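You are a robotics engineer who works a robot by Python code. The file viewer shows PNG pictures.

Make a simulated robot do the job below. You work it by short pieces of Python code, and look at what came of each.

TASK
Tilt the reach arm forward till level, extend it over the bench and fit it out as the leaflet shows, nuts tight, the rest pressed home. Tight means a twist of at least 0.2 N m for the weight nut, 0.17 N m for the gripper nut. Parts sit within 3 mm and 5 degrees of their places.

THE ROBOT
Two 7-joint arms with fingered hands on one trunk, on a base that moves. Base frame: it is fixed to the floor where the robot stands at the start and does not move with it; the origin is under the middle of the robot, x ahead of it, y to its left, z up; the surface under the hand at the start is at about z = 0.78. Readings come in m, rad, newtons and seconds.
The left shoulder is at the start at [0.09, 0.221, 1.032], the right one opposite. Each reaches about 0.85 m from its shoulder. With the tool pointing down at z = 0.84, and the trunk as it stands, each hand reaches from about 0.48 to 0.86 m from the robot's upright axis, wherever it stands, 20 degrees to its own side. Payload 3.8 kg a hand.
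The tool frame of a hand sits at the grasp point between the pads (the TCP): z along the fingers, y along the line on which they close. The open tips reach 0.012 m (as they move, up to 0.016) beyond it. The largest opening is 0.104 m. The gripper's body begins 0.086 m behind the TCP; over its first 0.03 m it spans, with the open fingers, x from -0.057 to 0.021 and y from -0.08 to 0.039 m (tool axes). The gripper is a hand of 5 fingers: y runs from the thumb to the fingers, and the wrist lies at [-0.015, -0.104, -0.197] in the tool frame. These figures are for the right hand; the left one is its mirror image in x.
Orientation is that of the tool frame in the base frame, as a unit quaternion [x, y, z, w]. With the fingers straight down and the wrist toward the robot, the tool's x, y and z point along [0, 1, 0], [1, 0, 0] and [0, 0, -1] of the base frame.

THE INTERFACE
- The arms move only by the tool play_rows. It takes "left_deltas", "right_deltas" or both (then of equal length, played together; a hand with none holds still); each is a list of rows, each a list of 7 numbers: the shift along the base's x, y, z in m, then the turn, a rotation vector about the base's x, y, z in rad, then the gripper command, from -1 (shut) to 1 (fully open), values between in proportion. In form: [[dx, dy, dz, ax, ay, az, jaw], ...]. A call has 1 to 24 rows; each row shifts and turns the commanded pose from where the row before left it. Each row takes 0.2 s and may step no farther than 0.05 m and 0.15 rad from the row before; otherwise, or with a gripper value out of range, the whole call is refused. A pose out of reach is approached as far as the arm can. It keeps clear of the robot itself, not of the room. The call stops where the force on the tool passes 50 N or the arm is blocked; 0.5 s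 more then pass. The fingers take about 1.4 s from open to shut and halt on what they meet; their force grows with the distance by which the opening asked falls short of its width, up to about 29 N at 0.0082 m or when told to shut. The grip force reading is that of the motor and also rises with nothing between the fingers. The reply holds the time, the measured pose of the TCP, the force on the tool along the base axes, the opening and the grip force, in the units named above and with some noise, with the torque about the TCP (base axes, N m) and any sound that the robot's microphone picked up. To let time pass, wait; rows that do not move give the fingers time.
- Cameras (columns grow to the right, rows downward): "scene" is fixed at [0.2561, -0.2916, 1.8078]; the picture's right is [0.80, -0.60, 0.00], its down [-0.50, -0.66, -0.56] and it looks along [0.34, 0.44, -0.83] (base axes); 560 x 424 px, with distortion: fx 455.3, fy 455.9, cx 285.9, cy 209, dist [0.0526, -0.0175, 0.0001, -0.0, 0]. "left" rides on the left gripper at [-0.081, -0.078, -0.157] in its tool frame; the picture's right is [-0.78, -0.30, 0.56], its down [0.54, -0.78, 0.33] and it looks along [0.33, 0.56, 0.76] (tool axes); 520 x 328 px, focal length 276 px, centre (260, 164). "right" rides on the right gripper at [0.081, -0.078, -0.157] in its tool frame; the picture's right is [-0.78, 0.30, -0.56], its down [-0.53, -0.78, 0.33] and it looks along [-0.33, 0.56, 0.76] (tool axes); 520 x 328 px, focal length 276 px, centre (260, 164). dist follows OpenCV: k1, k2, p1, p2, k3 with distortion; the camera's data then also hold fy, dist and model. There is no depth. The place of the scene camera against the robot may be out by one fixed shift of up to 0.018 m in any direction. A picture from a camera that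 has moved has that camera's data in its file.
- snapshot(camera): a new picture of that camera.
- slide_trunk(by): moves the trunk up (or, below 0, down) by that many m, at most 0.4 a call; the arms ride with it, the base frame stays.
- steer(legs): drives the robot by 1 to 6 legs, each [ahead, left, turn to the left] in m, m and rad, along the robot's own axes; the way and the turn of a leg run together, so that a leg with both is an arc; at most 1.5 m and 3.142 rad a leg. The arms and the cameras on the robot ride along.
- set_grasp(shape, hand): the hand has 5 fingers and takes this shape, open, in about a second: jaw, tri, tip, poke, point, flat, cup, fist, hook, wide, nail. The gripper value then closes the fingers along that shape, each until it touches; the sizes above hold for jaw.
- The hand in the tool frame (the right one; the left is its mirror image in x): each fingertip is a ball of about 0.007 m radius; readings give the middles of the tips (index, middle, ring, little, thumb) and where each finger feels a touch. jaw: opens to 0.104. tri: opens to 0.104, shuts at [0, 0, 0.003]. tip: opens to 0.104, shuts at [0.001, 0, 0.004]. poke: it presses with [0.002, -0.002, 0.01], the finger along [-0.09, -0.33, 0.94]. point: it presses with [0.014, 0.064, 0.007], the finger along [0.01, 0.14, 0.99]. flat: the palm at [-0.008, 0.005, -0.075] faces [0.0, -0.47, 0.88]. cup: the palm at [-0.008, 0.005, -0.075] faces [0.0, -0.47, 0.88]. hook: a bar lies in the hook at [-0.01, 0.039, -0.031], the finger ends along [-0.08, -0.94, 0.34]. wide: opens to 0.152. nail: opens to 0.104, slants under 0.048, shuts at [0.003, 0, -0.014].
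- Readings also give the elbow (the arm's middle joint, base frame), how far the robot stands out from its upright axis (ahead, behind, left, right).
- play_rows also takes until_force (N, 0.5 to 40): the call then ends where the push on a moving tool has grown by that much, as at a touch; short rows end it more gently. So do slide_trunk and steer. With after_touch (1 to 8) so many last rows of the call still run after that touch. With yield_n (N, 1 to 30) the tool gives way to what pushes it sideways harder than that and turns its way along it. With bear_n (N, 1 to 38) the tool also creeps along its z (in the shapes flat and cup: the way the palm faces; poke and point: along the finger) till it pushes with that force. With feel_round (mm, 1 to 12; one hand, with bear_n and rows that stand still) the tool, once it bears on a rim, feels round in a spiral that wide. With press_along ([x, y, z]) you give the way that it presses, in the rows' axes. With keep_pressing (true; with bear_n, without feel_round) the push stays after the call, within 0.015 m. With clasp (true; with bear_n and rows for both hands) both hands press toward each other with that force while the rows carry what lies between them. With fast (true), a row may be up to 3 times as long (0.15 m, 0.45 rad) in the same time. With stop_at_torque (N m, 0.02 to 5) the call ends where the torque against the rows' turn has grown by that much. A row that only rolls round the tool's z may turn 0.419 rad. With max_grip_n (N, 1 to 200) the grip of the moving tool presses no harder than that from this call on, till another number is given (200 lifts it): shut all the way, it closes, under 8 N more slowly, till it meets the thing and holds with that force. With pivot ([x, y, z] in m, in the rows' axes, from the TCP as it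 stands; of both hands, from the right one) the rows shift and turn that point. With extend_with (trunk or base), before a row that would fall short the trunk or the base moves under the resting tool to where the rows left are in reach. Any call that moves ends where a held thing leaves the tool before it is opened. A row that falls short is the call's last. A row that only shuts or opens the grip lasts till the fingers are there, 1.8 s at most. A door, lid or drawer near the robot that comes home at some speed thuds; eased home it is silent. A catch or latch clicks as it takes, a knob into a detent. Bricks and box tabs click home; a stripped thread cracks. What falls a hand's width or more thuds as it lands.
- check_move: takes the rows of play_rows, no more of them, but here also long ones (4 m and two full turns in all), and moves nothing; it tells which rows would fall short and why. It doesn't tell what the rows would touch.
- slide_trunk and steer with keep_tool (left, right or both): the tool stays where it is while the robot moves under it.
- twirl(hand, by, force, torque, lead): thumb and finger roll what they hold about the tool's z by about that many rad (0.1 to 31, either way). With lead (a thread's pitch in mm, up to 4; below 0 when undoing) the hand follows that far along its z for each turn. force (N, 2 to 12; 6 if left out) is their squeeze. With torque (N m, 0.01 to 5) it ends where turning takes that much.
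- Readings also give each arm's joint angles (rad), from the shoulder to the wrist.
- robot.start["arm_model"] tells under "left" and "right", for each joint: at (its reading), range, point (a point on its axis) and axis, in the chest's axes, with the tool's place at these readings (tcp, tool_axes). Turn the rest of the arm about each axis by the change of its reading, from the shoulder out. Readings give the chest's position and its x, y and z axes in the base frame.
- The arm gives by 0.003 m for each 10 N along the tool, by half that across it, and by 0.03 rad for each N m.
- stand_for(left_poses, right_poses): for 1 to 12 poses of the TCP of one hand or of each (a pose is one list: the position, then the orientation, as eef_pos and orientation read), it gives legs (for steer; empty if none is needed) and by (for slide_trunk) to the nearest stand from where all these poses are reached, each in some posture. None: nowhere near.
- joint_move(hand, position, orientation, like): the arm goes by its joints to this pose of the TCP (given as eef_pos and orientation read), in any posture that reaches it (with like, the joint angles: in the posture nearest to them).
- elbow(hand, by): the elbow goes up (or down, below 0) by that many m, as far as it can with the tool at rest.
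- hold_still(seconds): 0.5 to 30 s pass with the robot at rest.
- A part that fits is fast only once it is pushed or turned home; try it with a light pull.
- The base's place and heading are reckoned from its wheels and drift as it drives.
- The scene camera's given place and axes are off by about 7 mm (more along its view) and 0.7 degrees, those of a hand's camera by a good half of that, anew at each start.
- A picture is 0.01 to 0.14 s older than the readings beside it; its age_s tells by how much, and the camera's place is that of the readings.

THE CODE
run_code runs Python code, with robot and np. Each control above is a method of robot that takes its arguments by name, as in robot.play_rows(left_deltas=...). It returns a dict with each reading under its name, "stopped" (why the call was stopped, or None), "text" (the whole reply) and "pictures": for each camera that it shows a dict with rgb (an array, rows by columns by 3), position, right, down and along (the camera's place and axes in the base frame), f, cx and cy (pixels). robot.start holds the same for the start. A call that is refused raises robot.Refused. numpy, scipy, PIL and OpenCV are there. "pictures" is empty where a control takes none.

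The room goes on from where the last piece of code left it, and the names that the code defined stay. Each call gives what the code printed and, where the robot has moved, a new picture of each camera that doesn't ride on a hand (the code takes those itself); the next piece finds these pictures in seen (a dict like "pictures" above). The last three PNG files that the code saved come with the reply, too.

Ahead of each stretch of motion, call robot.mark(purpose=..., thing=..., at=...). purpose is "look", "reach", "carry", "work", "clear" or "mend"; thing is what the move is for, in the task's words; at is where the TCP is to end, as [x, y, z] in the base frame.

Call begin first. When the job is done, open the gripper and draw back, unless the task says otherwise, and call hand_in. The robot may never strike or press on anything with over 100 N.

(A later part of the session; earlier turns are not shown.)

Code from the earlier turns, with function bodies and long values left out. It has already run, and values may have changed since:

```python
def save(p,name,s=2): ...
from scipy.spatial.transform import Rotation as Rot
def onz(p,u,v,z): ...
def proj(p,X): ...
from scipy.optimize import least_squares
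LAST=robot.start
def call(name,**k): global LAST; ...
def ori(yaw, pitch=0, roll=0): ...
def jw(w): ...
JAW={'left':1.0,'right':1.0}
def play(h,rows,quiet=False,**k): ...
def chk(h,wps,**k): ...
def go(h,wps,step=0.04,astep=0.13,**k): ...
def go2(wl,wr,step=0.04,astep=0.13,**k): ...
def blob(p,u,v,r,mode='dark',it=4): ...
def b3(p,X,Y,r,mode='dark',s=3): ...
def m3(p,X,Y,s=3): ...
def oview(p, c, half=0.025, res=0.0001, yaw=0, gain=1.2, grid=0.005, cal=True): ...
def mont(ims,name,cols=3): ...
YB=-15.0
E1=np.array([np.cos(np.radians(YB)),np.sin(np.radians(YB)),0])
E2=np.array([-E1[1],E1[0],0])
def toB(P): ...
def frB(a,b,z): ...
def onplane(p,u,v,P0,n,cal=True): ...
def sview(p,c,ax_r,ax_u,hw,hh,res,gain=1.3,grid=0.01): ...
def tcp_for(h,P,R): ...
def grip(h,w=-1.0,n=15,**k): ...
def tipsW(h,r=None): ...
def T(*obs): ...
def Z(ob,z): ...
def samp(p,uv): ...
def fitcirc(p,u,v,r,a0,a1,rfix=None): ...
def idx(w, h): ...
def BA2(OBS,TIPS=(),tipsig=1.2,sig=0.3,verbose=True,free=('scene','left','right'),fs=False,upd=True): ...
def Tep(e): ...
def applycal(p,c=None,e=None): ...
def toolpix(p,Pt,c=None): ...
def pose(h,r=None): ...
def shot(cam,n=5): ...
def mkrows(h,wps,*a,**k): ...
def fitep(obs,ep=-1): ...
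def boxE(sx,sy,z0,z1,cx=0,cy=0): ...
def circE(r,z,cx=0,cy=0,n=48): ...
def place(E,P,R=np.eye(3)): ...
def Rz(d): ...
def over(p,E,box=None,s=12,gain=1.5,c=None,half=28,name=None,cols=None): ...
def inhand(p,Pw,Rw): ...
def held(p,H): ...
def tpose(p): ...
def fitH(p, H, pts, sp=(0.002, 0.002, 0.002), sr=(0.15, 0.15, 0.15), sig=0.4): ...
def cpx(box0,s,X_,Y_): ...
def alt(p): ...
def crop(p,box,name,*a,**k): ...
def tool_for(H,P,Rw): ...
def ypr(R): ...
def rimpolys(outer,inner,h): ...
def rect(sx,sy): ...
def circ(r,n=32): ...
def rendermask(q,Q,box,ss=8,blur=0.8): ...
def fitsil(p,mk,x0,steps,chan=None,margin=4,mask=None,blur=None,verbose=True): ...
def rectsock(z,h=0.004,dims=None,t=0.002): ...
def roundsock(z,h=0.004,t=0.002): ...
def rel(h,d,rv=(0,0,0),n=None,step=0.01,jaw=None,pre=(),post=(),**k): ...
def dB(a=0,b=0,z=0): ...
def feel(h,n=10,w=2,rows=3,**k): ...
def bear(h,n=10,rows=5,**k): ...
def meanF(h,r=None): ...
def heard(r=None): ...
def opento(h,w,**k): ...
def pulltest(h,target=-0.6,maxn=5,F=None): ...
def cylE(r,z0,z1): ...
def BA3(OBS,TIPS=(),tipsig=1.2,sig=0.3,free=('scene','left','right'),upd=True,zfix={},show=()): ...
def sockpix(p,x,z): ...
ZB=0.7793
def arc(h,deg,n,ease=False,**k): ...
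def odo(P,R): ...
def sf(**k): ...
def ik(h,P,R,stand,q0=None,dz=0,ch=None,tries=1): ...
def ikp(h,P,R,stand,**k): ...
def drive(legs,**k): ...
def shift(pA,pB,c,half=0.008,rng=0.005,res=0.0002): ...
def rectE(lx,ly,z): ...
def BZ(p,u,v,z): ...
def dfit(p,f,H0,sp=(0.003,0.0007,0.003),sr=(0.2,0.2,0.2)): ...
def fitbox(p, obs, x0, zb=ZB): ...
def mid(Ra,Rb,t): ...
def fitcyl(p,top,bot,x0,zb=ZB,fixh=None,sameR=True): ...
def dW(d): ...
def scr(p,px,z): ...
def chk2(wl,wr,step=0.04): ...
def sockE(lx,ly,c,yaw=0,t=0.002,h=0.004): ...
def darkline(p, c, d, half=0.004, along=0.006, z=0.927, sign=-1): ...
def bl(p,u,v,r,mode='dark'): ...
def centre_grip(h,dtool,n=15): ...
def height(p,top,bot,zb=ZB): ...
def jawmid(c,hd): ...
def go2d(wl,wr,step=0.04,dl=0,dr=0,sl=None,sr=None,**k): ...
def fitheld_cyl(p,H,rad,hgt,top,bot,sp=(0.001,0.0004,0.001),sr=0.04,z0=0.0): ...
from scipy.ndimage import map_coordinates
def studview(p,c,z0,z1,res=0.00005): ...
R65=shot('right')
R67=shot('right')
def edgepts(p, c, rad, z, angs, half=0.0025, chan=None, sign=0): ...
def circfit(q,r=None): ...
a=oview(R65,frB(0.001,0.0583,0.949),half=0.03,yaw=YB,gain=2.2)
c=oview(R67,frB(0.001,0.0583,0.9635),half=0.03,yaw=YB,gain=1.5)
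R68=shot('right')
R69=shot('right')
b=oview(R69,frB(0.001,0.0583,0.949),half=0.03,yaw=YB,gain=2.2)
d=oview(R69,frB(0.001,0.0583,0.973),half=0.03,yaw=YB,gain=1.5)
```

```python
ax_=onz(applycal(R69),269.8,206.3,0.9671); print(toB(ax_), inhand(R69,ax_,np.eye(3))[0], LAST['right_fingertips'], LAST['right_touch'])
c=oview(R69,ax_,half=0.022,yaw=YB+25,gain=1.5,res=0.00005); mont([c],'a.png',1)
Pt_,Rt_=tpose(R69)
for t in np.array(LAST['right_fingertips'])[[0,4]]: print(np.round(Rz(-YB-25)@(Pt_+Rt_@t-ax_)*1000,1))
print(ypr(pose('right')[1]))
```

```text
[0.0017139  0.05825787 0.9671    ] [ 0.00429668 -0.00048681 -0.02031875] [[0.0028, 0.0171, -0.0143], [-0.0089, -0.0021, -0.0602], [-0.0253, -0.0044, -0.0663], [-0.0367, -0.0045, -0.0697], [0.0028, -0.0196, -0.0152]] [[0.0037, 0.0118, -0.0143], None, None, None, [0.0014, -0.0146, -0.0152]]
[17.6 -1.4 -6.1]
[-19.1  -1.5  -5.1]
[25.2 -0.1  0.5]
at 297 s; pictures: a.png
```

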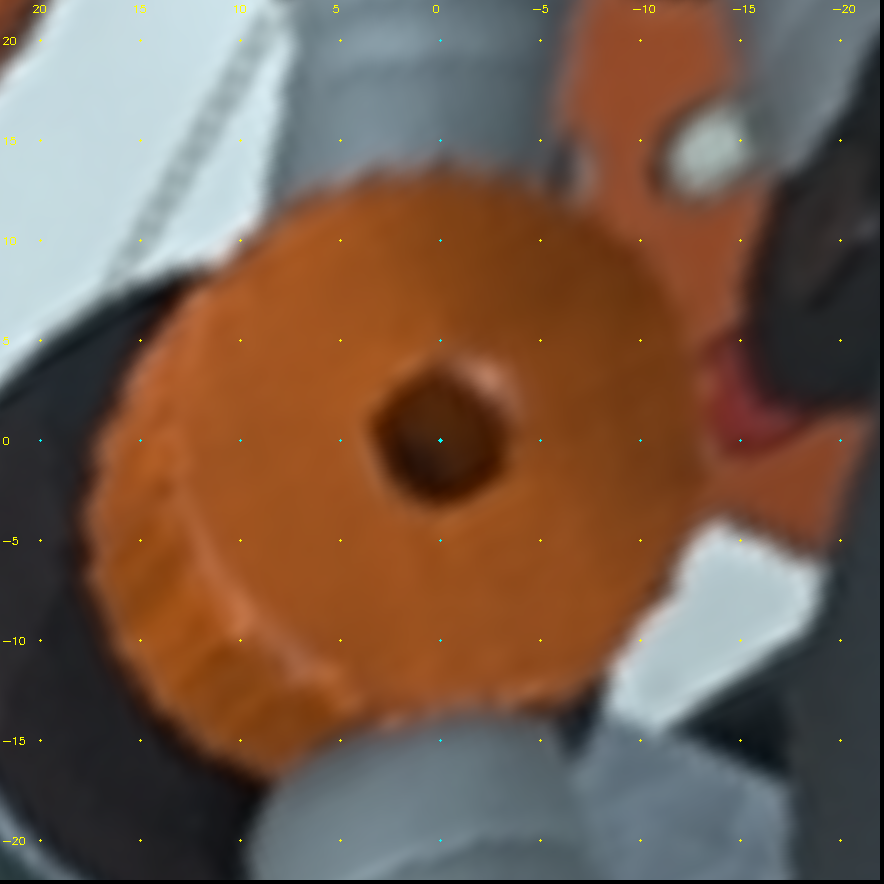

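```python
r=call('twirl',hand='right',by=6.3,lead=1.25,torque=0.08)
print(r['text'][:200]); print({k:v for k,v in r.items() if k not in('text','pictures') and not k.startswith('left') and not k.startswith('chest')})
R70=shot('right')
crop(R70,(205,170,315,260),'b.png',s=10,gain=1.5)
```

```text
time_s: 322.9
left_eef_pos: [0.8379, 0.9604, 1.0013]
left_orientation: [0.867, 0.499, 0.001, -0.001]
left_wrist_force: [0.7, 0.7, 0.2]
left_ft_torque: [0.03, 0.01, 0.04]
left_gripper_width: 0.0308
lef
{'stopped': None, 'time_s': 322.9, 'right_eef_pos': [0.7819, 0.3484, 0.9437], 'right_orientation': [0.642, 0.767, 0.002, -0.004], 'right_wrist_force': [-0.2, 0.2, 0.8], 'right_ft_torque': [0.03, -0.02, -0.01], 'right_gripper_width': 0.0278, 'right_finger_force': 0.1, 'right_shape': 'nail', 'right_fingertips': [[0.0073, 0.0203, -0.0136], [-0.0082, -0.0021, -0.0512], [-0.0243, -0.0048, -0.0587], [-0.0369, -0.0064, -0.0656], [-0.0008, -0.0208, -0.0152]], 'right_joint angles': [1.662, 0.819, -1.033, 2.014, 1.21, -1.482, 0.672], 'right_elbow': [0.4765, 0.0968, 1.0058], 'trunk travel left (down, up)': [-0.127, 0.329], 'robot x, y, heading': [0.2845, 0.5745, -0.257], 'stands out': [0.594, 0.358, 0.599, 0.491], 'fingers rolled': 6.266, 'strokes': 13}
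at 323 s; pictures: scene, b.png
```

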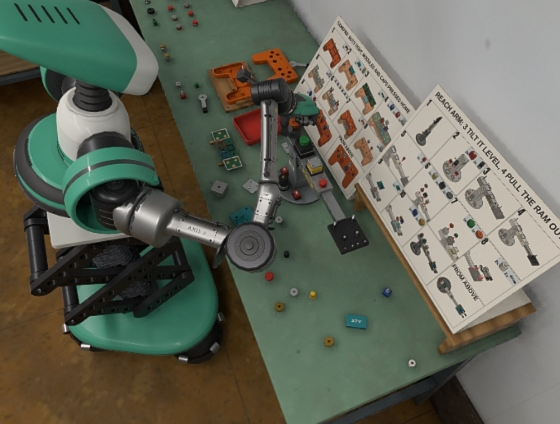

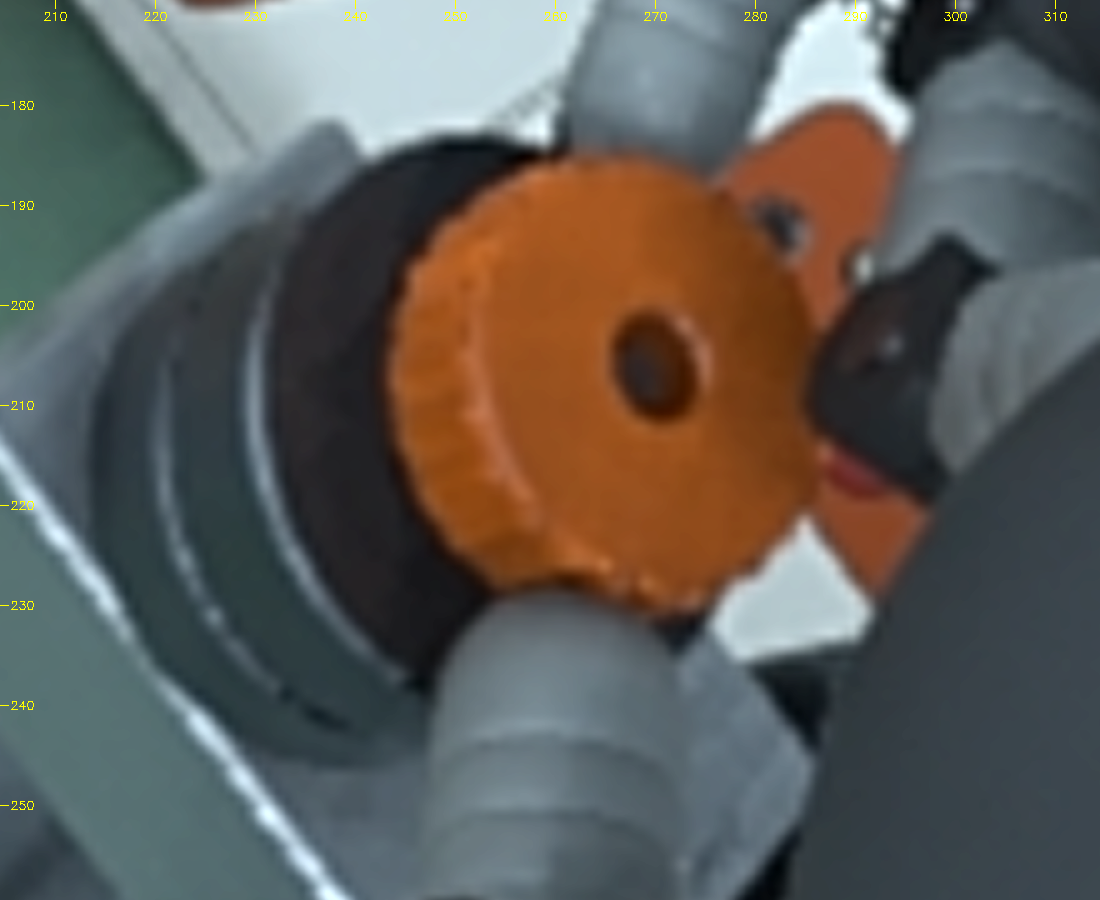

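```python
JAW['right']=jw(0.0315)
d=dW(pose('right')[1]@np.array([0.0012,0.0,-0.002]))
play('right',[[*map(float,d),0,0,0,JAW['right']]])
def tw(**k):
    r=call('twirl',**k); h=k['hand']
    print({k_:v for k_,v in r.items() if k_ not in('text','pictures','stands out','robot x, y, heading','trunk travel left (down, up)',h+'_elbow',h+'_shape') and not k_.startswith('left' if h=='right' else 'right') and not k_.startswith('chest')}, heard())
    return r
r=tw(hand='right',by=20,lead=1.25,torque=0.26)
R71=shot('right')
crop(R71,(205,170,315,260),'b.png',s=10,gain=1.5)
```

```text
right p [0.7788 0.3449 0.9456] F [0.5, 0.1, 0.7] T [0.0, 0.0, -0.03] w 0.0323 gf 0.1 q [1.667, 0.813, -1.033, 2.012, 1.211, -1.487, 0.674]
stopped: None | time_s: 323.6 | right joints allow a turn about the tool's z of: [2.793, -3.142]
{'stopped': None, 'time_s': 385.4, 'right_eef_pos': [0.781, 0.3486, 0.9417], 'right_orientation': [0.642, 0.767, 0.001, -0.004], 'right_wrist_force': [0.3, -0.1, 0.2], 'right_mean force': [-0.59, -0.59, 0.47], 'right_ft_torque': [0.04, 0.02, 0.01], 'right_gripper_width': 0.0302, 'right_finger_force': 0.0, 'right_fingertips': [[0.0027, 0.0221, -0.0142], [-0.0084, -0.0032, -0.0508], [-0.0253, -0.0058, -0.0582], [-0.0358, -0.0077, -0.0643], [0.0021, -0.0221, -0.0151]], 'right_joint angles': [1.66, 0.817, -1.035, 2.018, 1.206, -1.482, 0.675], 'fingers rolled': 15.987, 'strokes': 30} []
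at 385 s; pictures: scene, b.png
```

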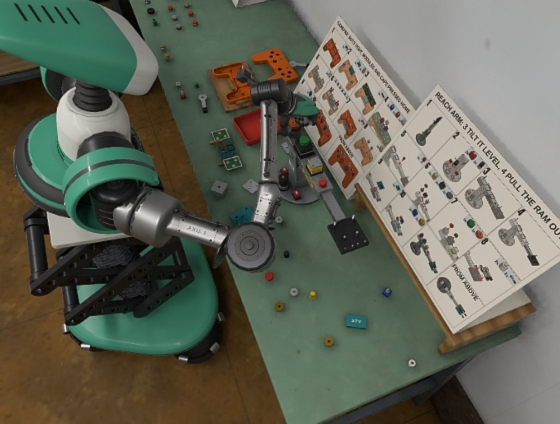

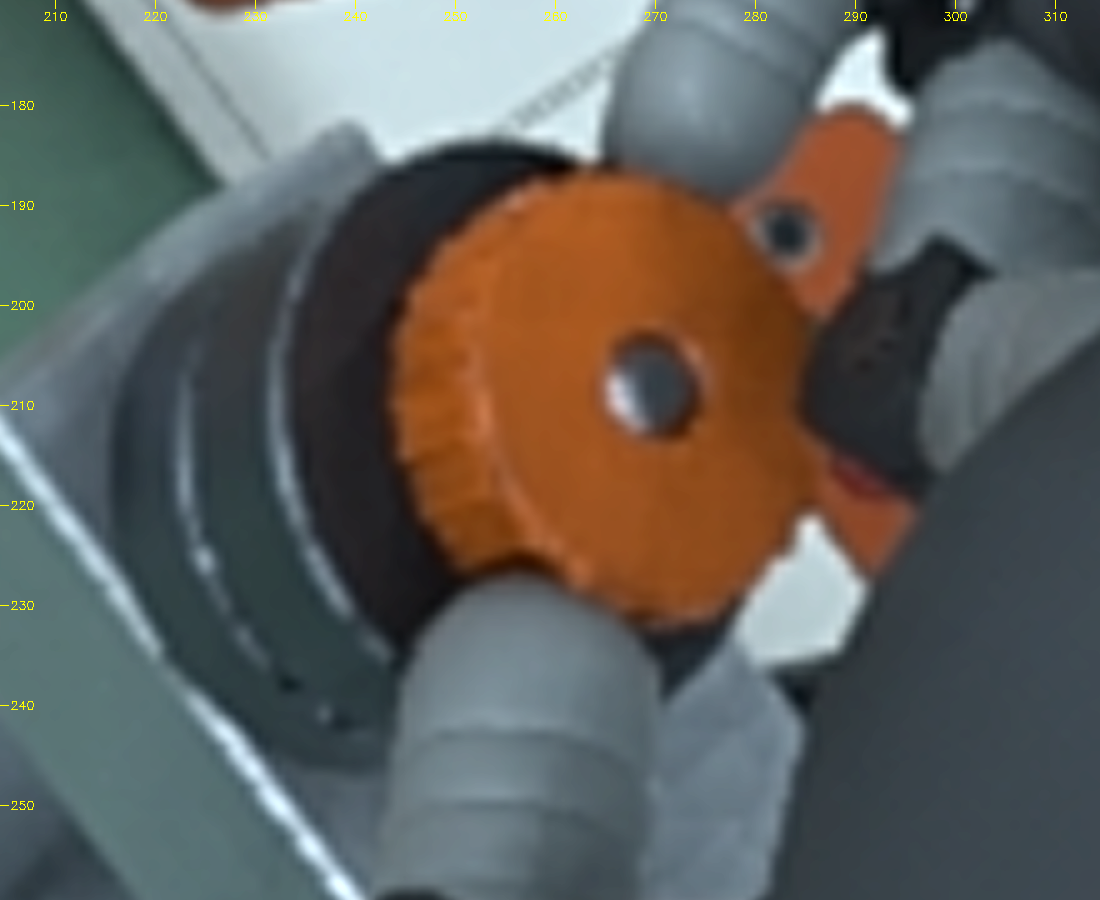

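```python
def nutz(p,uv,ref):
    s=shift(ref,p,frB(-0.012,0.072,0.949),half=0.006)
    c=np.array([0.0017139,0.05825787])+s
    zs=np.linspace(0.955,0.975,201); e=[np.linalg.norm(toB(onz(applycal(p),*uv,z))[:2]-c) for z in zs]
    i=np.argmin(e); return zs[i],e[i]
print(nutz(R70,(269.9,206.3),R69),nutz(R71,(269.7,207.9),R69))
print(inhand(R71,onz(applycal(R71),269.7,207.9,0.963),np.eye(3))[0])
S30=shot('scene'); crop(S30,(275,105,315,145),'a.png',s=20,gain=1.6)
```

```text
shift [0.22 0.15] q 0.97
  shift [0.64 0.35] q 0.96
(np.float64(0.9651), np.float64(0.0002584391480381211)) (np.float64(0.9627), np.float64(4.390049523712318e-05))
[ 0.00352194 -0.00098503 -0.01942112]
at 385 s; pictures: a.png
```

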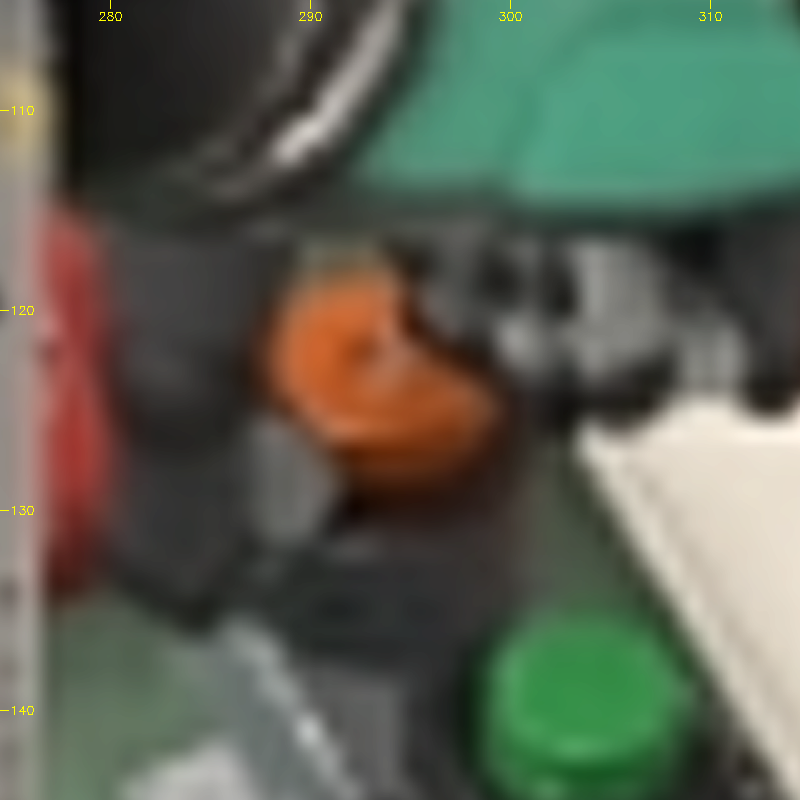

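```python
JAW['right']=jw(0.0335)
play('right',[[0,0,0.0015,0,0,0,JAW['right']]])
r=tw(hand='right',by=14,lead=1.0,torque=0.26)
R72=shot('right')
crop(R72,(205,170,315,260),'b.png',s=10,gain=1.5)
```

```text
right p [0.7782 0.3453 0.9443] F [-0.5, 0.1, 0.1] T [-0.01, 0.03, -0.01] w 0.0344 gf 0.0 q [1.663, 0.815, -1.033, 2.014, 1.208, -1.485, 0.674]
stopped: None | time_s: 386.0 | right joints allow a turn about the tool's z of: [2.793, -3.142]
{'stopped': None, 'time_s': 447.9, 'right_eef_pos': [0.781, 0.3492, 0.9431], 'right_orientation': [0.642, 0.767, 0.002, -0.004], 'right_wrist_force': [0.0, 0.5, -0.6], 'right_mean force': [-0.06, -0.19, 0.29], 'right_ft_torque': [0.01, -0.02, 0.01], 'right_gripper_width': 0.0294, 'right_finger_force': 0.0, 'right_fingertips': [[0.007, 0.021, -0.0139], [-0.0095, -0.003, -0.0501], [-0.0253, -0.006, -0.0591], [-0.0357, -0.0073, -0.0654], [-0.0013, -0.0224, -0.0152]], 'right_joint angles': [1.658, 0.817, -1.035, 2.018, 1.206, -1.482, 0.675], 'fingers rolled': 13.771, 'strokes': 30} []
at 448 s; pictures: scene, b.png
```

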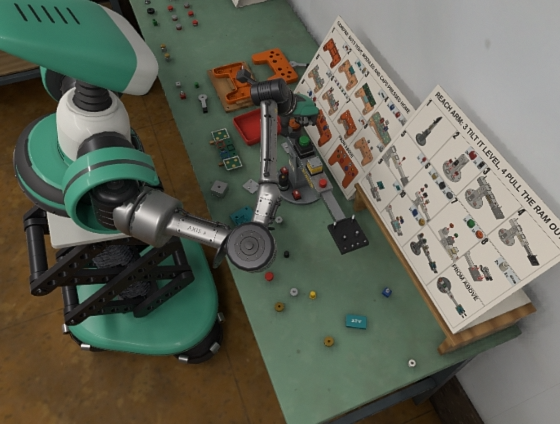

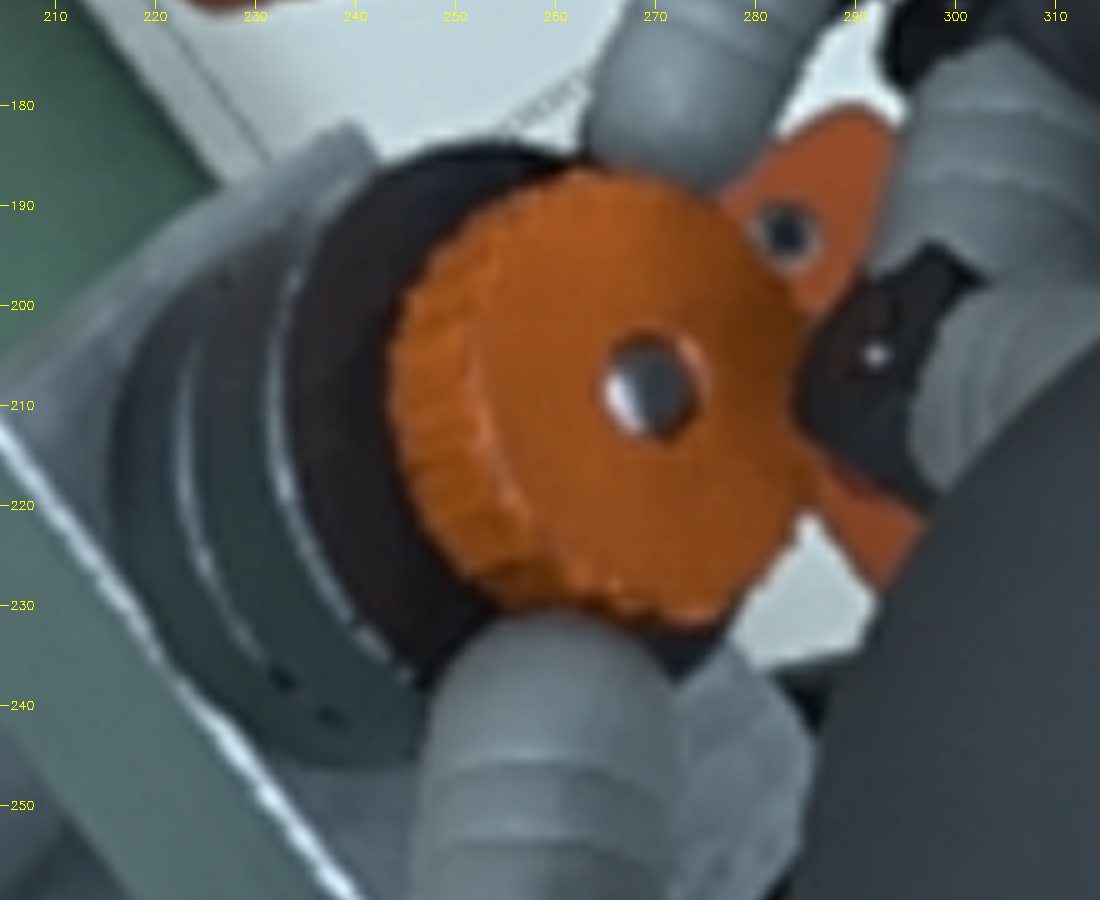

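```python
r=play('right',[[0,0,0,0,0,0,-1]]*2,max_grip_n=28)
print(r['right_fingertips'])
R73=shot('right')
crop(R73,(205,170,315,260),'a.png',s=8,gain=1.5)
def meanT(h,n=6):
    out=[]
    for i in range(n):
        r=robot.snapshot(camera=h); out.append(r.get(h+'_ft_torque'))
    return out
print(meanT('right',3))
```

```text
right p [0.7772 0.3445 0.943 ] F [-0.1, -0.1, -0.1] T [0.01, -0.04, -0.01] w 0.0154 gf 27.9 q [1.658, 0.819, -1.033, 2.019, 1.204, -1.48, 0.675]
stopped: None | time_s: 449.5 | left_mean force: [0.05, 0.15, 0.02] | right_mean force: [-0.35, -0.18, 0.4] | right_touch: [[0.003, 0.0117, -0.0139], -, -, -, [0.0028, -0.014, -0.0159]] | right joints allow a turn about the tool's z of: [2.793, -3.142]
[[0.0034, 0.0143, -0.0147], [-0.0097, -0.0039, -0.0541], [-0.0253, -0.0072, -0.0621], [-0.0357, -0.0074, -0.0672], [0.003, -0.0164, -0.0147]]
[None, None, None]
at 450 s; pictures: scene, a.png
```

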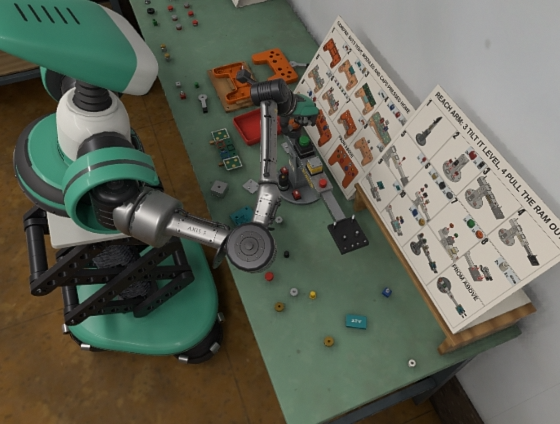

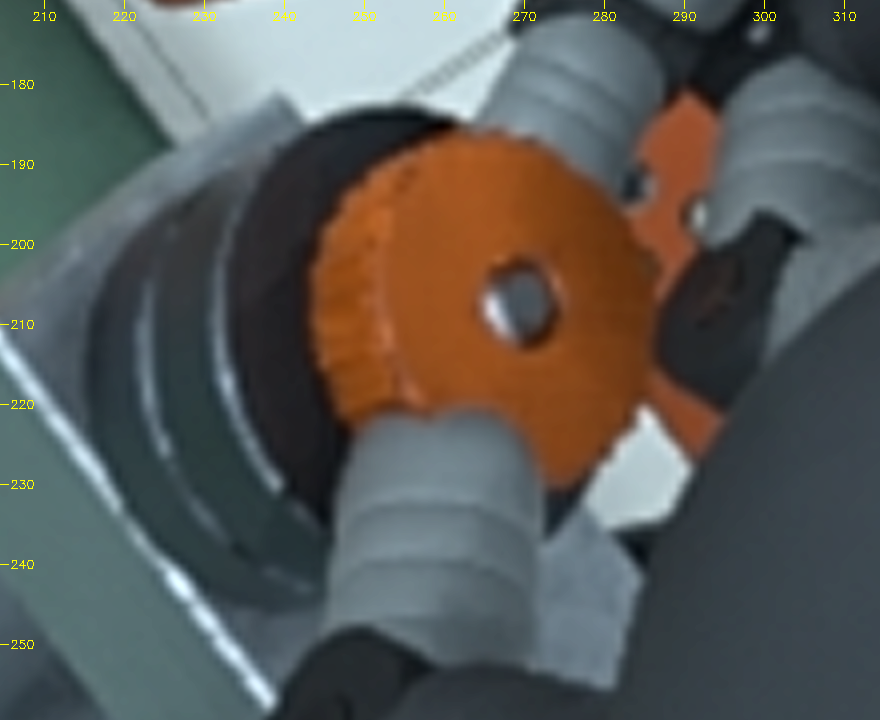

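```python
def wrist(h,ang,n,torque,ptool,**k):
    Rraw=Rot.from_quat(LAST[h+'_orientation']).as_matrix(); pv=Rraw@np.array(ptool)
    y0=ypr(pose(h)[1])[0]
    r=play(h,[[0,0,0,0,0,-ang/n,JAW[h]]]*n,pivot=[float(x) for x in pv],stop_at_torque=torque,**k)
    print('turned',y0-ypr(pose(h)[1])[0],r[h+'_fingertips'][0],r[h+'_fingertips'][4],heard())
    return r
r=wrist('right',0.9,18,0.25,(0.0032,-0.001,-0.015))
R74=shot('right')
crop(R74,(205,170,315,260),'a.png',s=8,gain=1.5)
```

```text
right p [0.777  0.3456 0.9417] F [-0.5, -0.5, 1.4] T [-0.04, -0.01, 0.24] w 0.0146 gf 28.0 q [1.693, 0.747, -1.077, 2.049, 1.051, -1.665, 1.044]
stopped: stopped in row 8 (right hand): the torque grew by the amount asked; the commanded pose is now the measured one | time_s: 452.5 | right_touch: [[0.0028, 0.0124, -0.0141], -, -, -, [0.0001, -0.0139, -0.0147]] | right joints allow a turn about the tool's z of: [2.443, -3.491] | stopped in row 8 (right hand): the torque grew by the amount asked; the commanded pose is now the measured one
turned 19.200000000000003 [0.0041, 0.0145, -0.0139] [-0.0004, -0.0164, -0.015] []
at 453 s; pictures: scene, a.png
```

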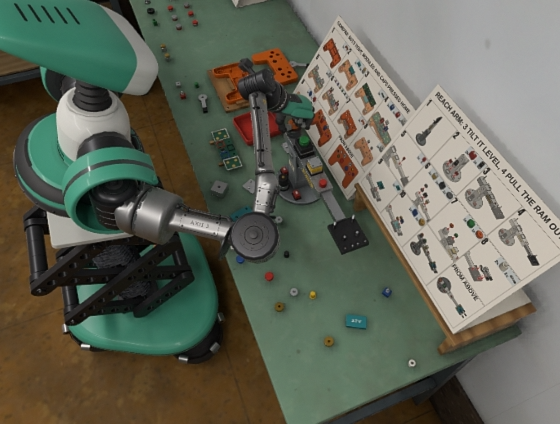

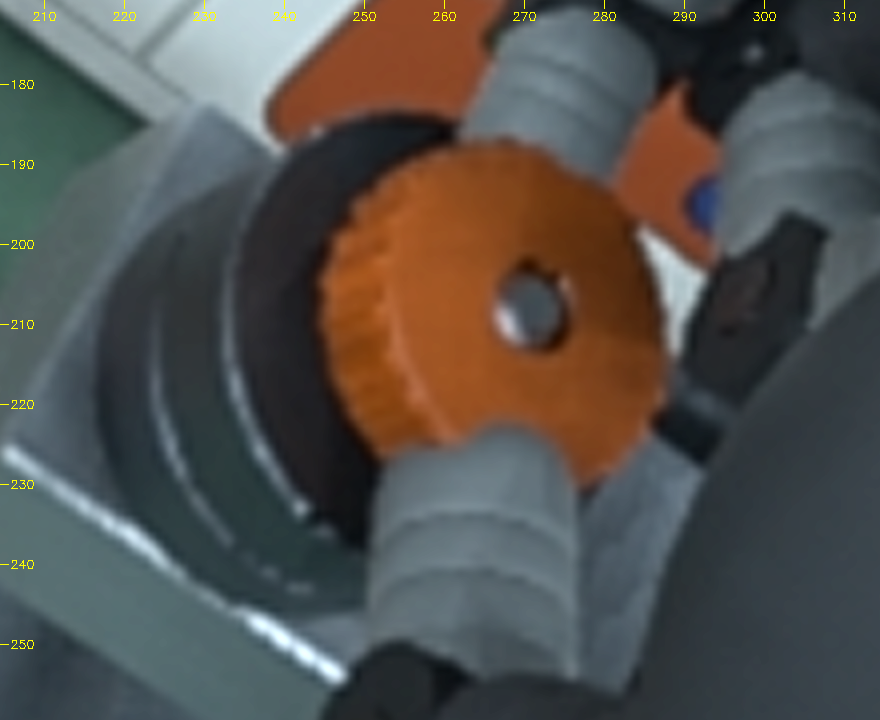

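```python
def meanT(h,n=4):
    out=[call('hold_still',seconds=0.5)[h+'_ft_torque'][2] for i in range(n)]
    print(out,np.mean(out)); return np.mean(out)
meanT('right',3)
```

```text
[0.27, 0.28, 0.28] 0.27666666666666667
at 454 s; pictures: scene
```

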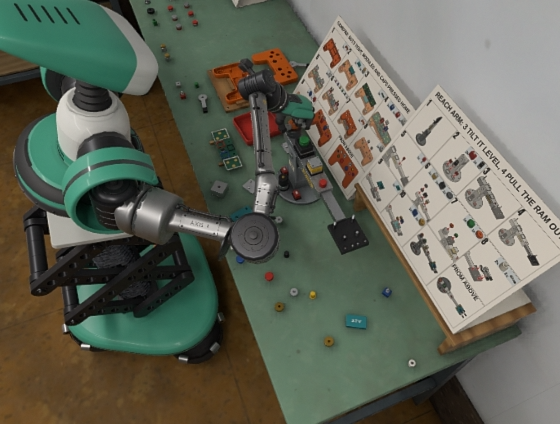

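```python
j1c=frB(-0.1552,0.4326,ZB); j1h=-99.6
GP=0.035
def jawgrasp(c,hd,roll,z):
    R_=ori(YB+hd+90,0,roll); p_=c+Rz(YB+hd)@np.array([GP,0,0]); p_[2]=z
    return p_-R_@np.array([0.003,-0.0005,-0.0145]),R_
Pr_,Rr_=pose('right')
for roll in (0,10,20):
    Pg,Rg=jawgrasp(j1c,j1h,roll,ZB+0.008)
    wr=[(Pr_+[0,0,0.045],Rr_,jw(0.04)),(frB(-0.08,0.2,0.95),mid(Rr_,Rg,0.5),jw(0.03)),(Pg+[0,0,0.05],Rg,jw(0.024)),(Pg,Rg,jw(0.024))]
    print(roll,robot.check_move(right_deltas=mkrows('right',wr,0.04,0.13))['text'].split('\n')[0][:300])
    ikp('right',Pg,Rg,(-0.532,0.15,0))
    Pp,Rp=jawgrasp(frB(0.018,-0.274,0),-90,roll,0.916)
    ikp('right',Pp,Rp,(-0.532,0.15,0))
```

```text
0 right hand would fall short: row 13 (row 13: joint 2 at its end (1 is at the shoulder); short by 0.018 m and 0.0 rad; no clear posture reaches the last pose from here; it does with the base 0.0 m ahead and 0.1 to the left; it does with the tool turned by [0.105, 0.244, 0.0] rad about the base axes; 
right [-0.161  0.395  0.773] err 13.5 [ 1.52 -0.35 -1.57  1.54  0.64 -1.88  1.9 ] elbow [-0.19  0.06  0.95]
right [ 0.018 -0.312  0.902] err 0.0 [ 0.66  1.18  0.1   1.75  1.17 -1.46  0.13] elbow [-0.38 -0.34  0.94]
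10 every row is in reach
right [-0.161  0.398  0.772] err 0.0 [ 1.5  -0.32 -1.58  1.6   0.57 -1.83  2.01] elbow [-0.19  0.05  0.94]
right [ 0.018 -0.309  0.901] err 0.0 [ 0.67  1.08  0.19  1.67  1.23 -1.52  0.09] elbow [-0.36 -0.33  0.92]
20 every row is in reach
right [-0.16   0.4    0.773] err 0.0 [ 1.57 -0.23 -1.65  1.73  0.58 -1.68  2.2 ] elbow [-0.18  0.02  0.95]
right [ 0.018 -0.307  0.901] err 0.0 [ 0.69  1.01  0.25  1.58  1.31 -1.55  0.08] elbow [-0.36 -0.32  0.91]
at 454 s; pictures: scene
```

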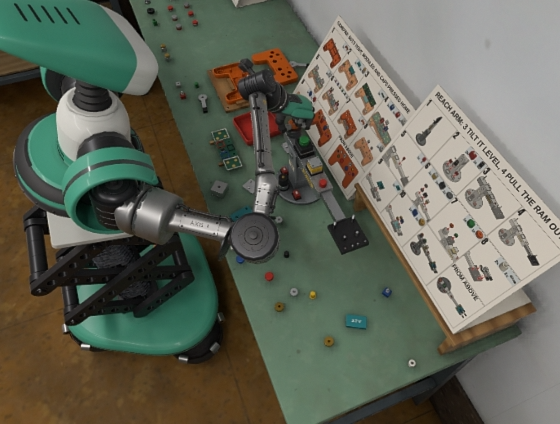

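```python
j2c=frB(0.1727,0.4755,ZB); j2h=-29.3
for stand in [(-0.532,0.30,0),(-0.532,0.36,0),(-0.532,0.42,0),(-0.532,0.30,10)]:
    print('--',stand)
    for nm,c,hd,z,rolls in [('j2',j2c,j2h,ZB+0.008,(0,)),('j1',j1c,j1h,ZB+0.008,(0,10)),('pl',frB(0.018,-0.274,0),-90,0.916,(0,))]:
        for roll in rolls:
            Pg,Rg=jawgrasp(c,hd,roll,z); print(nm,roll,end=' '); ikp('right',Pg,Rg,stand)
```

```text
-- (-0.532, 0.3, 0)
j2 0 right [0.206 0.457 0.773] err 36.7 [ 1.7  -0.34 -1.27  0.19  1.58 -0.83 -0.68] elbow [-0.18  0.2   1.  ]
j1 0 right [-0.161  0.395  0.773] err 0.0 [ 1.62  0.07 -1.63  2.07  0.76 -1.96  2.03] elbow [-0.16  0.09  0.96]
j1 10 right [-0.161  0.398  0.772] err 0.0 [ 1.41  0.18 -1.53  2.18  0.5  -1.93  1.98] elbow [-0.18  0.06  0.91]
pl 0 right [ 0.018 -0.312  0.902] err 0.0 [ 0.92  1.18  0.02  1.21  1.2  -1.45 -0.34] elbow [-0.35 -0.19  0.96]
-- (-0.532, 0.36, 0)
j2 0 right [0.206 0.457 0.773] err 20.2 [ 1.7  -0.26 -1.18  0.19  1.55 -0.93 -0.77] elbow [-0.17  0.24  1.  ]
j1 0 right [-0.161  0.395  0.773] err 0.0 [ 1.6   0.28 -1.62  2.26  0.72 -1.96  2.01] elbow [-0.16  0.09  0.96]
j1 10 right [-0.161  0.398  0.772] err 0.0 [ 1.44  0.4  -1.54  2.36  0.53 -1.89  1.98] elbow [-0.19  0.05  0.92]
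pl 0 right [ 0.018 -0.312  0.902] err 0.0 [ 1.27  1.13 -0.15  0.84  1.12 -1.46 -0.59] elbow [-0.32 -0.12  0.99]
-- (-0.532, 0.42, 0)
j2 0 right [0.206 0.457 0.773] err 7.6 [ 1.72 -0.16 -1.29  0.19  1.73 -1.01 -0.87] elbow [-0.16  0.27  1.  ]
j1 0 right [-0.161  0.395  0.773] err 0.0 [ 1.5   0.52 -1.56  2.43  0.63 -1.96  1.9 ] elbow [-0.19  0.08  0.94]
j1 10 right [-0.161  0.398  0.772] err 12.0 [ 1.98  0.53 -1.92  2.46  0.82 -1.56  2.24] elbow [-0.18  0.07  1.05]
pl 0 right [ 0.018 -0.312  0.902] err 10.5 [ 1.87  1.01 -0.34  0.19  0.85 -1.33 -0.95] elbow [-0.28 -0.04  1.06]
-- (-0.532, 0.3, 10)
j2 0 right [0.206 0.457 0.773] err 7.0 [ 1.69 -0.17 -0.96  0.19  1.3  -0.97 -0.69] elbow [-0.14  0.22  1.  ]
j1 0 right [-0.161  0.395  0.773] err 0.0 [ 1.71  0.25 -1.68  2.2   0.87 -1.96  2.21] elbow [-0.11  0.11  0.99]
j1 10 right [-0.161  0.398  0.772] err 0.0 [ 1.53  0.36 -1.6   2.31  0.62 -1.94  2.18] elbow [-0.13  0.07  0.94]
pl 0 right [ 0.018 -0.312  0.902] err 0.0 [ 0.61  1.06  0.73  1.27  0.91 -1.67 -0.49] elbow [-0.3  -0.15  0.92]
at 454 s; pictures: none, as the robot has not moved
```

```python
robot.mark(purpose='clear',thing='weight nut',at=[float(x) for x in pose('right')[0]+[0,0,0.045]])
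opento('right',0.04,max_grip_n=8)
Pr_,Rr_=pose('right')
Pg,Rg=jawgrasp(j1c,j1h,13,ZB+0.008)
wr=[(Pr_+[0,0,0.045],Rr_,jw(0.04)),(frB(-0.08,0.2,0.95),mid(Rr_,Rg,0.5),jw(0.03)),(Pg+[0,0,0.06]-E2*0.02,Rg,jw(0.024)),(Pg+[0,0,0.028],Rg,jw(0.024))]
print(robot.check_move(right_deltas=mkrows('right',wr,0.04,0.13))['text'].split('\n')[0][:300])
robot.mark(purpose='reach',thing='jaw',at=[float(x) for x in Pg])
go('right',wr,step=0.04)
R75=shot('right'); S31=shot('scene')
save(R75,'a.png',3)
c1=j1c+Rz(YB+j1h)@np.array([GP,0,0])+[0,0,0.008]
b=oview(R75,c1,half=0.055,res=0.0001,yaw=YB+j1h+90,gain=1.5); mont([b],'b.png',1)
Pt_,Rt_=tpose(R75)
for t in np.array(LAST['right_fingertips'])[[0,4]]: print(np.round(Rz(-YB-j1h-90)@(Pt_+Rt_@t-c1)*1000,1))
```

```text
right p [0.7771 0.3452 0.9412] F [-0.3, 0.1, -0.7] T [0.0, 0.03, -0.03] w 0.0408 gf 0.1 q [1.693, 0.747, -1.079, 2.049, 1.049, -1.669, 1.049]
stopped: None | time_s: 455.6 | left_mean force: [0.1, 0.0, -0.03] | right_mean force: [-0.53, -0.12, 0.77] | right joints allow a turn about the tool's z of: [2.443, -3.491]
every row is in reach
right p [0.7063 0.719  0.8014] F [-0.5, 0.3, -0.1] T [0.0, -0.02, -0.01] w 0.0248 gf 0.0 q [1.756, -0.316, -1.644, 1.632, 0.819, -1.712, 2.173]
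stopped: None | time_s: 458.8 | right joints allow a turn about the tool's z of: [0.175, -1.571]
[19.4 -0.9 28.1]
[-20.2  -1.1  29.5]
at 459 s; pictures: scene, a.png, b.png
```

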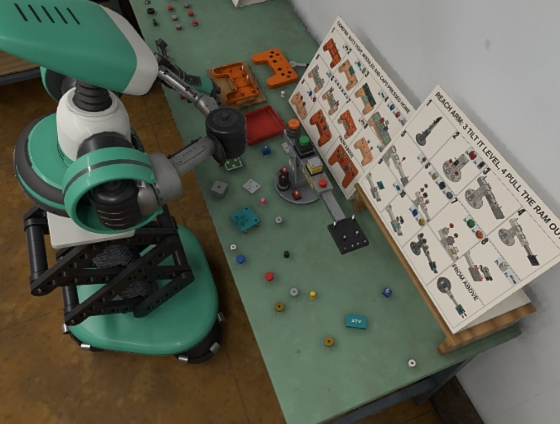

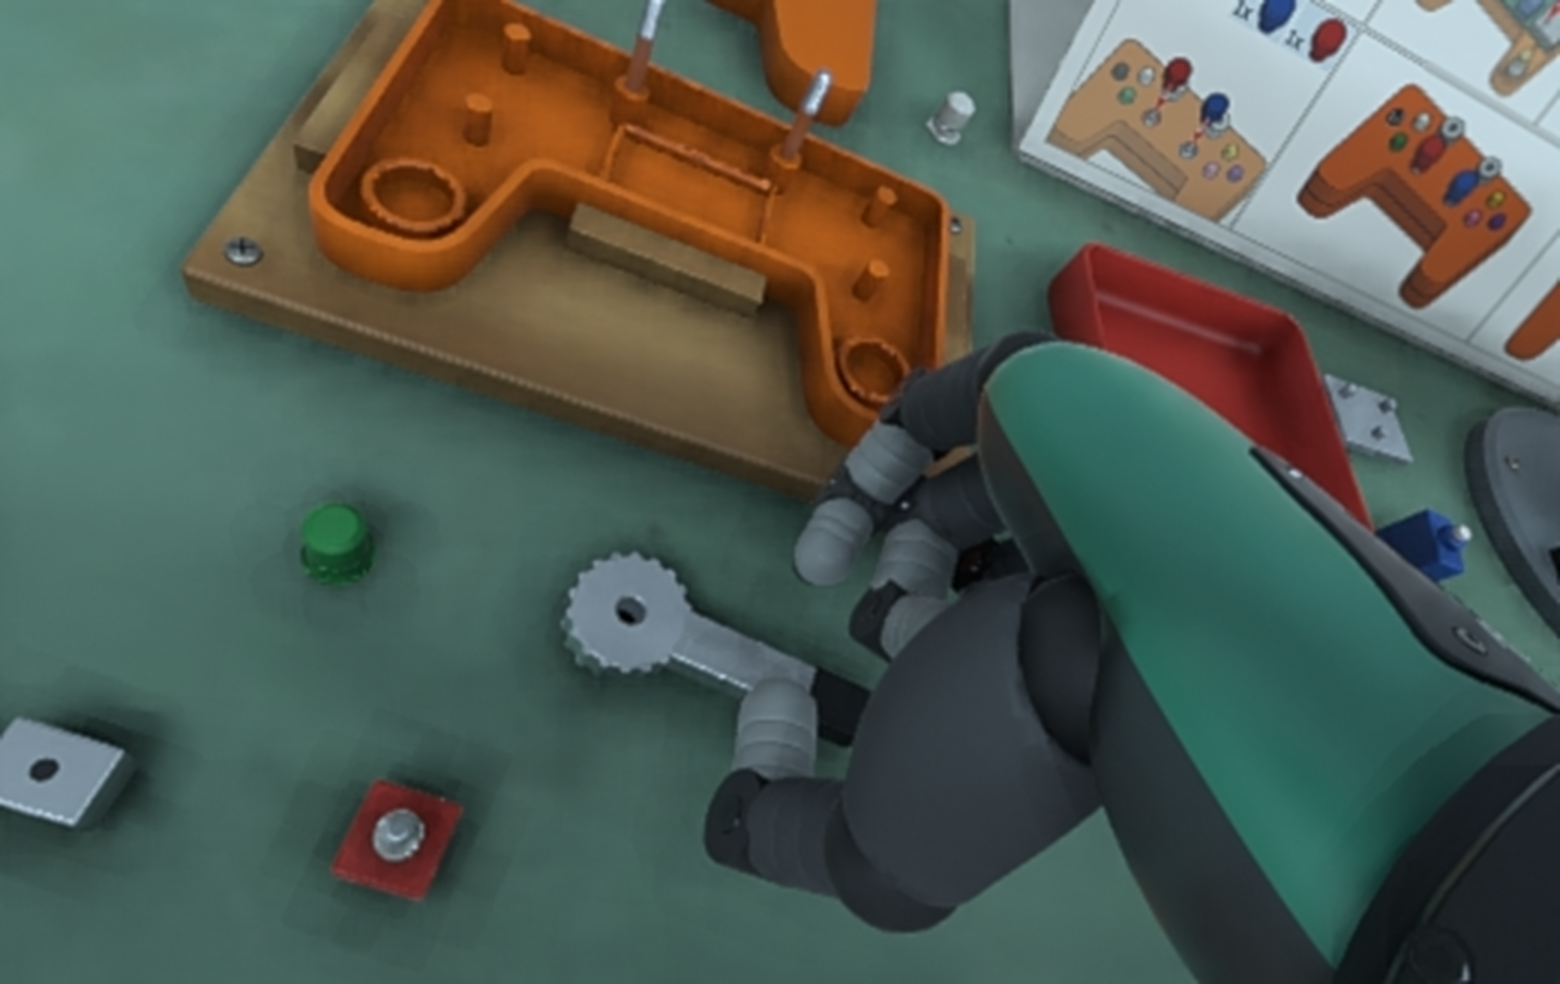

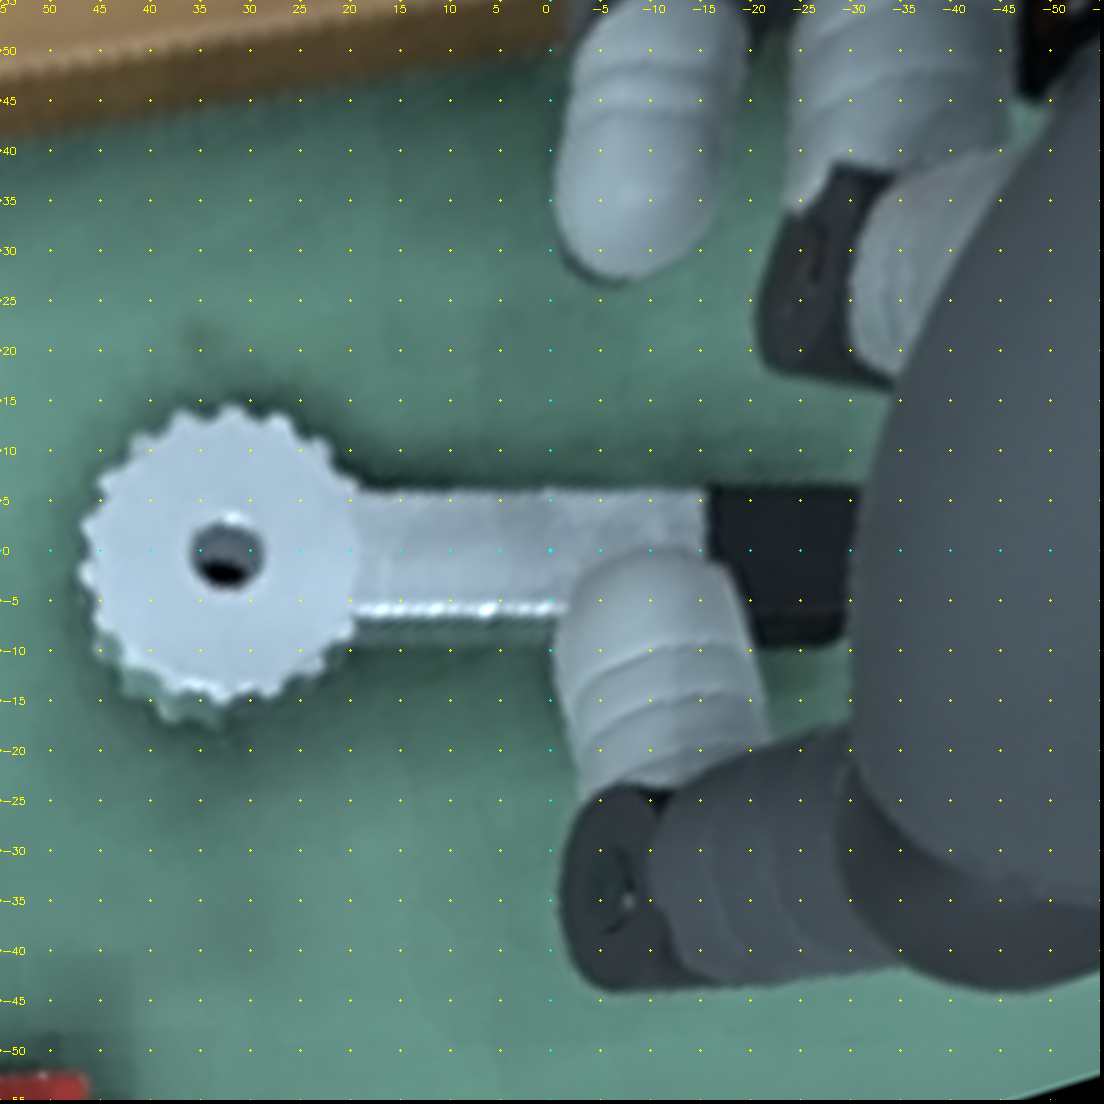

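```python
def nail_down(h,dw,drop,n=3):
    d=dW(np.asarray(dw,float)); d[2]=-drop
    play(h,[[*map(float,d/n),0,0,0,JAW[h]]]*n)
    return play(h,[[0,0,-0.002,0,0,0,JAW[h]]]*6,until_force=2.5)
Ry=Rz(YB+j1h+90)
r=nail_down('right',Ry@np.array([0.0003,-0.003,0]),0.024)
R76=shot('right'); Pt_,Rt_=tpose(R76)
for t in np.array(LAST['right_fingertips'])[[0,4]]: print(np.round(Ry.T@(Pt_+Rt_@t-c1)*1000,1))
b=oview(R76,c1,half=0.055,res=0.00012,yaw=YB+j1h+90,gain=1.5); mont([b],'b.png',1)
```

```text
right p [0.7074 0.7149 0.7774] F [0.3, 0.6, 0.9] T [0.0, 0.02, 0.0] w 0.0248 gf 0.1 q [1.642, -0.298, -1.653, 1.639, 0.705, -1.733, 2.147]
stopped: None | time_s: 459.9 | right joints allow a turn about the tool's z of: [0.349, -1.745]
right p [0.7059 0.7167 0.7729] F [1.0, 0.0, 1.7] T [0.0, 0.03, 0.01] w 0.0248 gf 0.2 q [1.574, -0.293, -1.634, 1.634, 0.639, -1.754, 2.108]
stopped: stopped in row 5 (right hand): the force on the tool changed by as much as was asked; the commanded pose now lies on the row's line, as far along as the tool got | time_s: 461.3 | right_touch: [-, -, -, -, [-0.0017, -0.022, -0.0074]] | right joints allow a turn about the tool's z of: [0.349, -1.745] | stopped in row 5 (right hand): the force on the tool changed by as much as was asked; the commanded pose now lies on the row's line, as far along as the tool got
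[21.1 -3.7 -0.3]
[-18.5  -3.9   1.1]
at 461 s; pictures: scene, b.png
```

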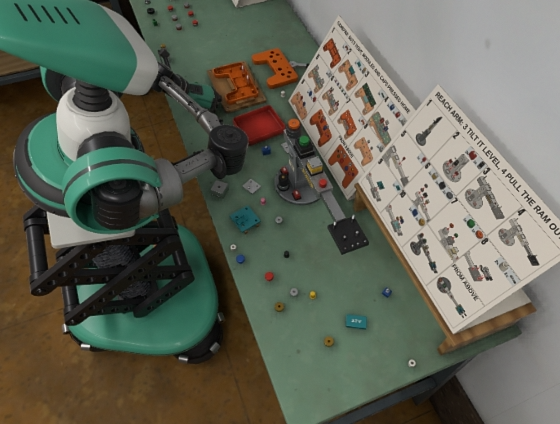

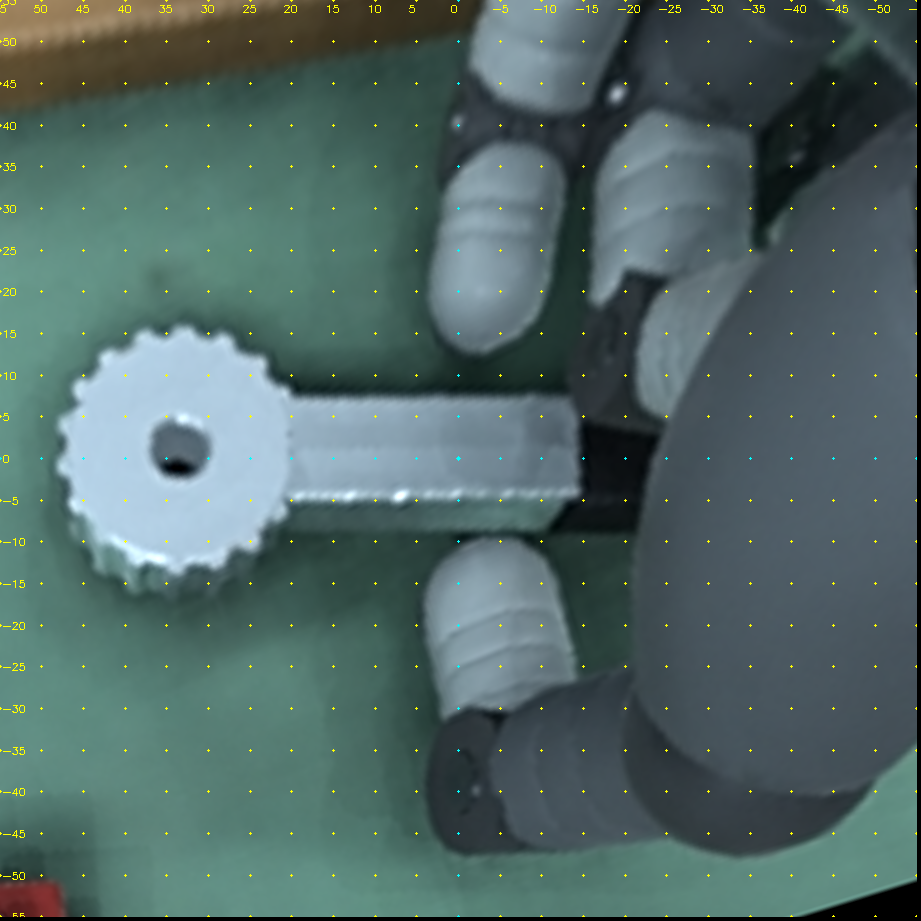

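```python
r=play('right',[[0,0,0,0,0,0,-1]]*2,max_grip_n=7,bear_n=3)
print(r['right_fingertips'])
R77=shot('right')
a=oview(R77,c1,half=0.055,res=0.00012,yaw=YB+j1h+90,gain=1.5); mont([a],'a.png',1)
```

```text
right p [0.7058 0.7169 0.7725] F [-0.4, -1.5, 3.6] T [0.0, -0.01, 0.02] w 0.0079 gf 6.5 q [1.574, -0.293, -1.635, 1.634, 0.635, -1.754, 2.11]
stopped: None | time_s: 463.5 | left_mean force: [0.03, 0.16, 0.19] | right_mean force: [-0.74, -0.42, 3.34] | right_touch: [[-0.0002, 0.0057, -0.0095], -, -, -, [0.0011, -0.0062, -0.0123]] | right joints allow a turn about the tool's z of: [0.349, -1.745]
[[0.0042, 0.0096, -0.0132], [-0.0092, -0.0045, -0.0572], [-0.0246, -0.0061, -0.0638], [-0.0361, -0.0064, -0.0691], [0.0032, -0.0126, -0.0155]]
at 464 s; pictures: scene, a.png
```

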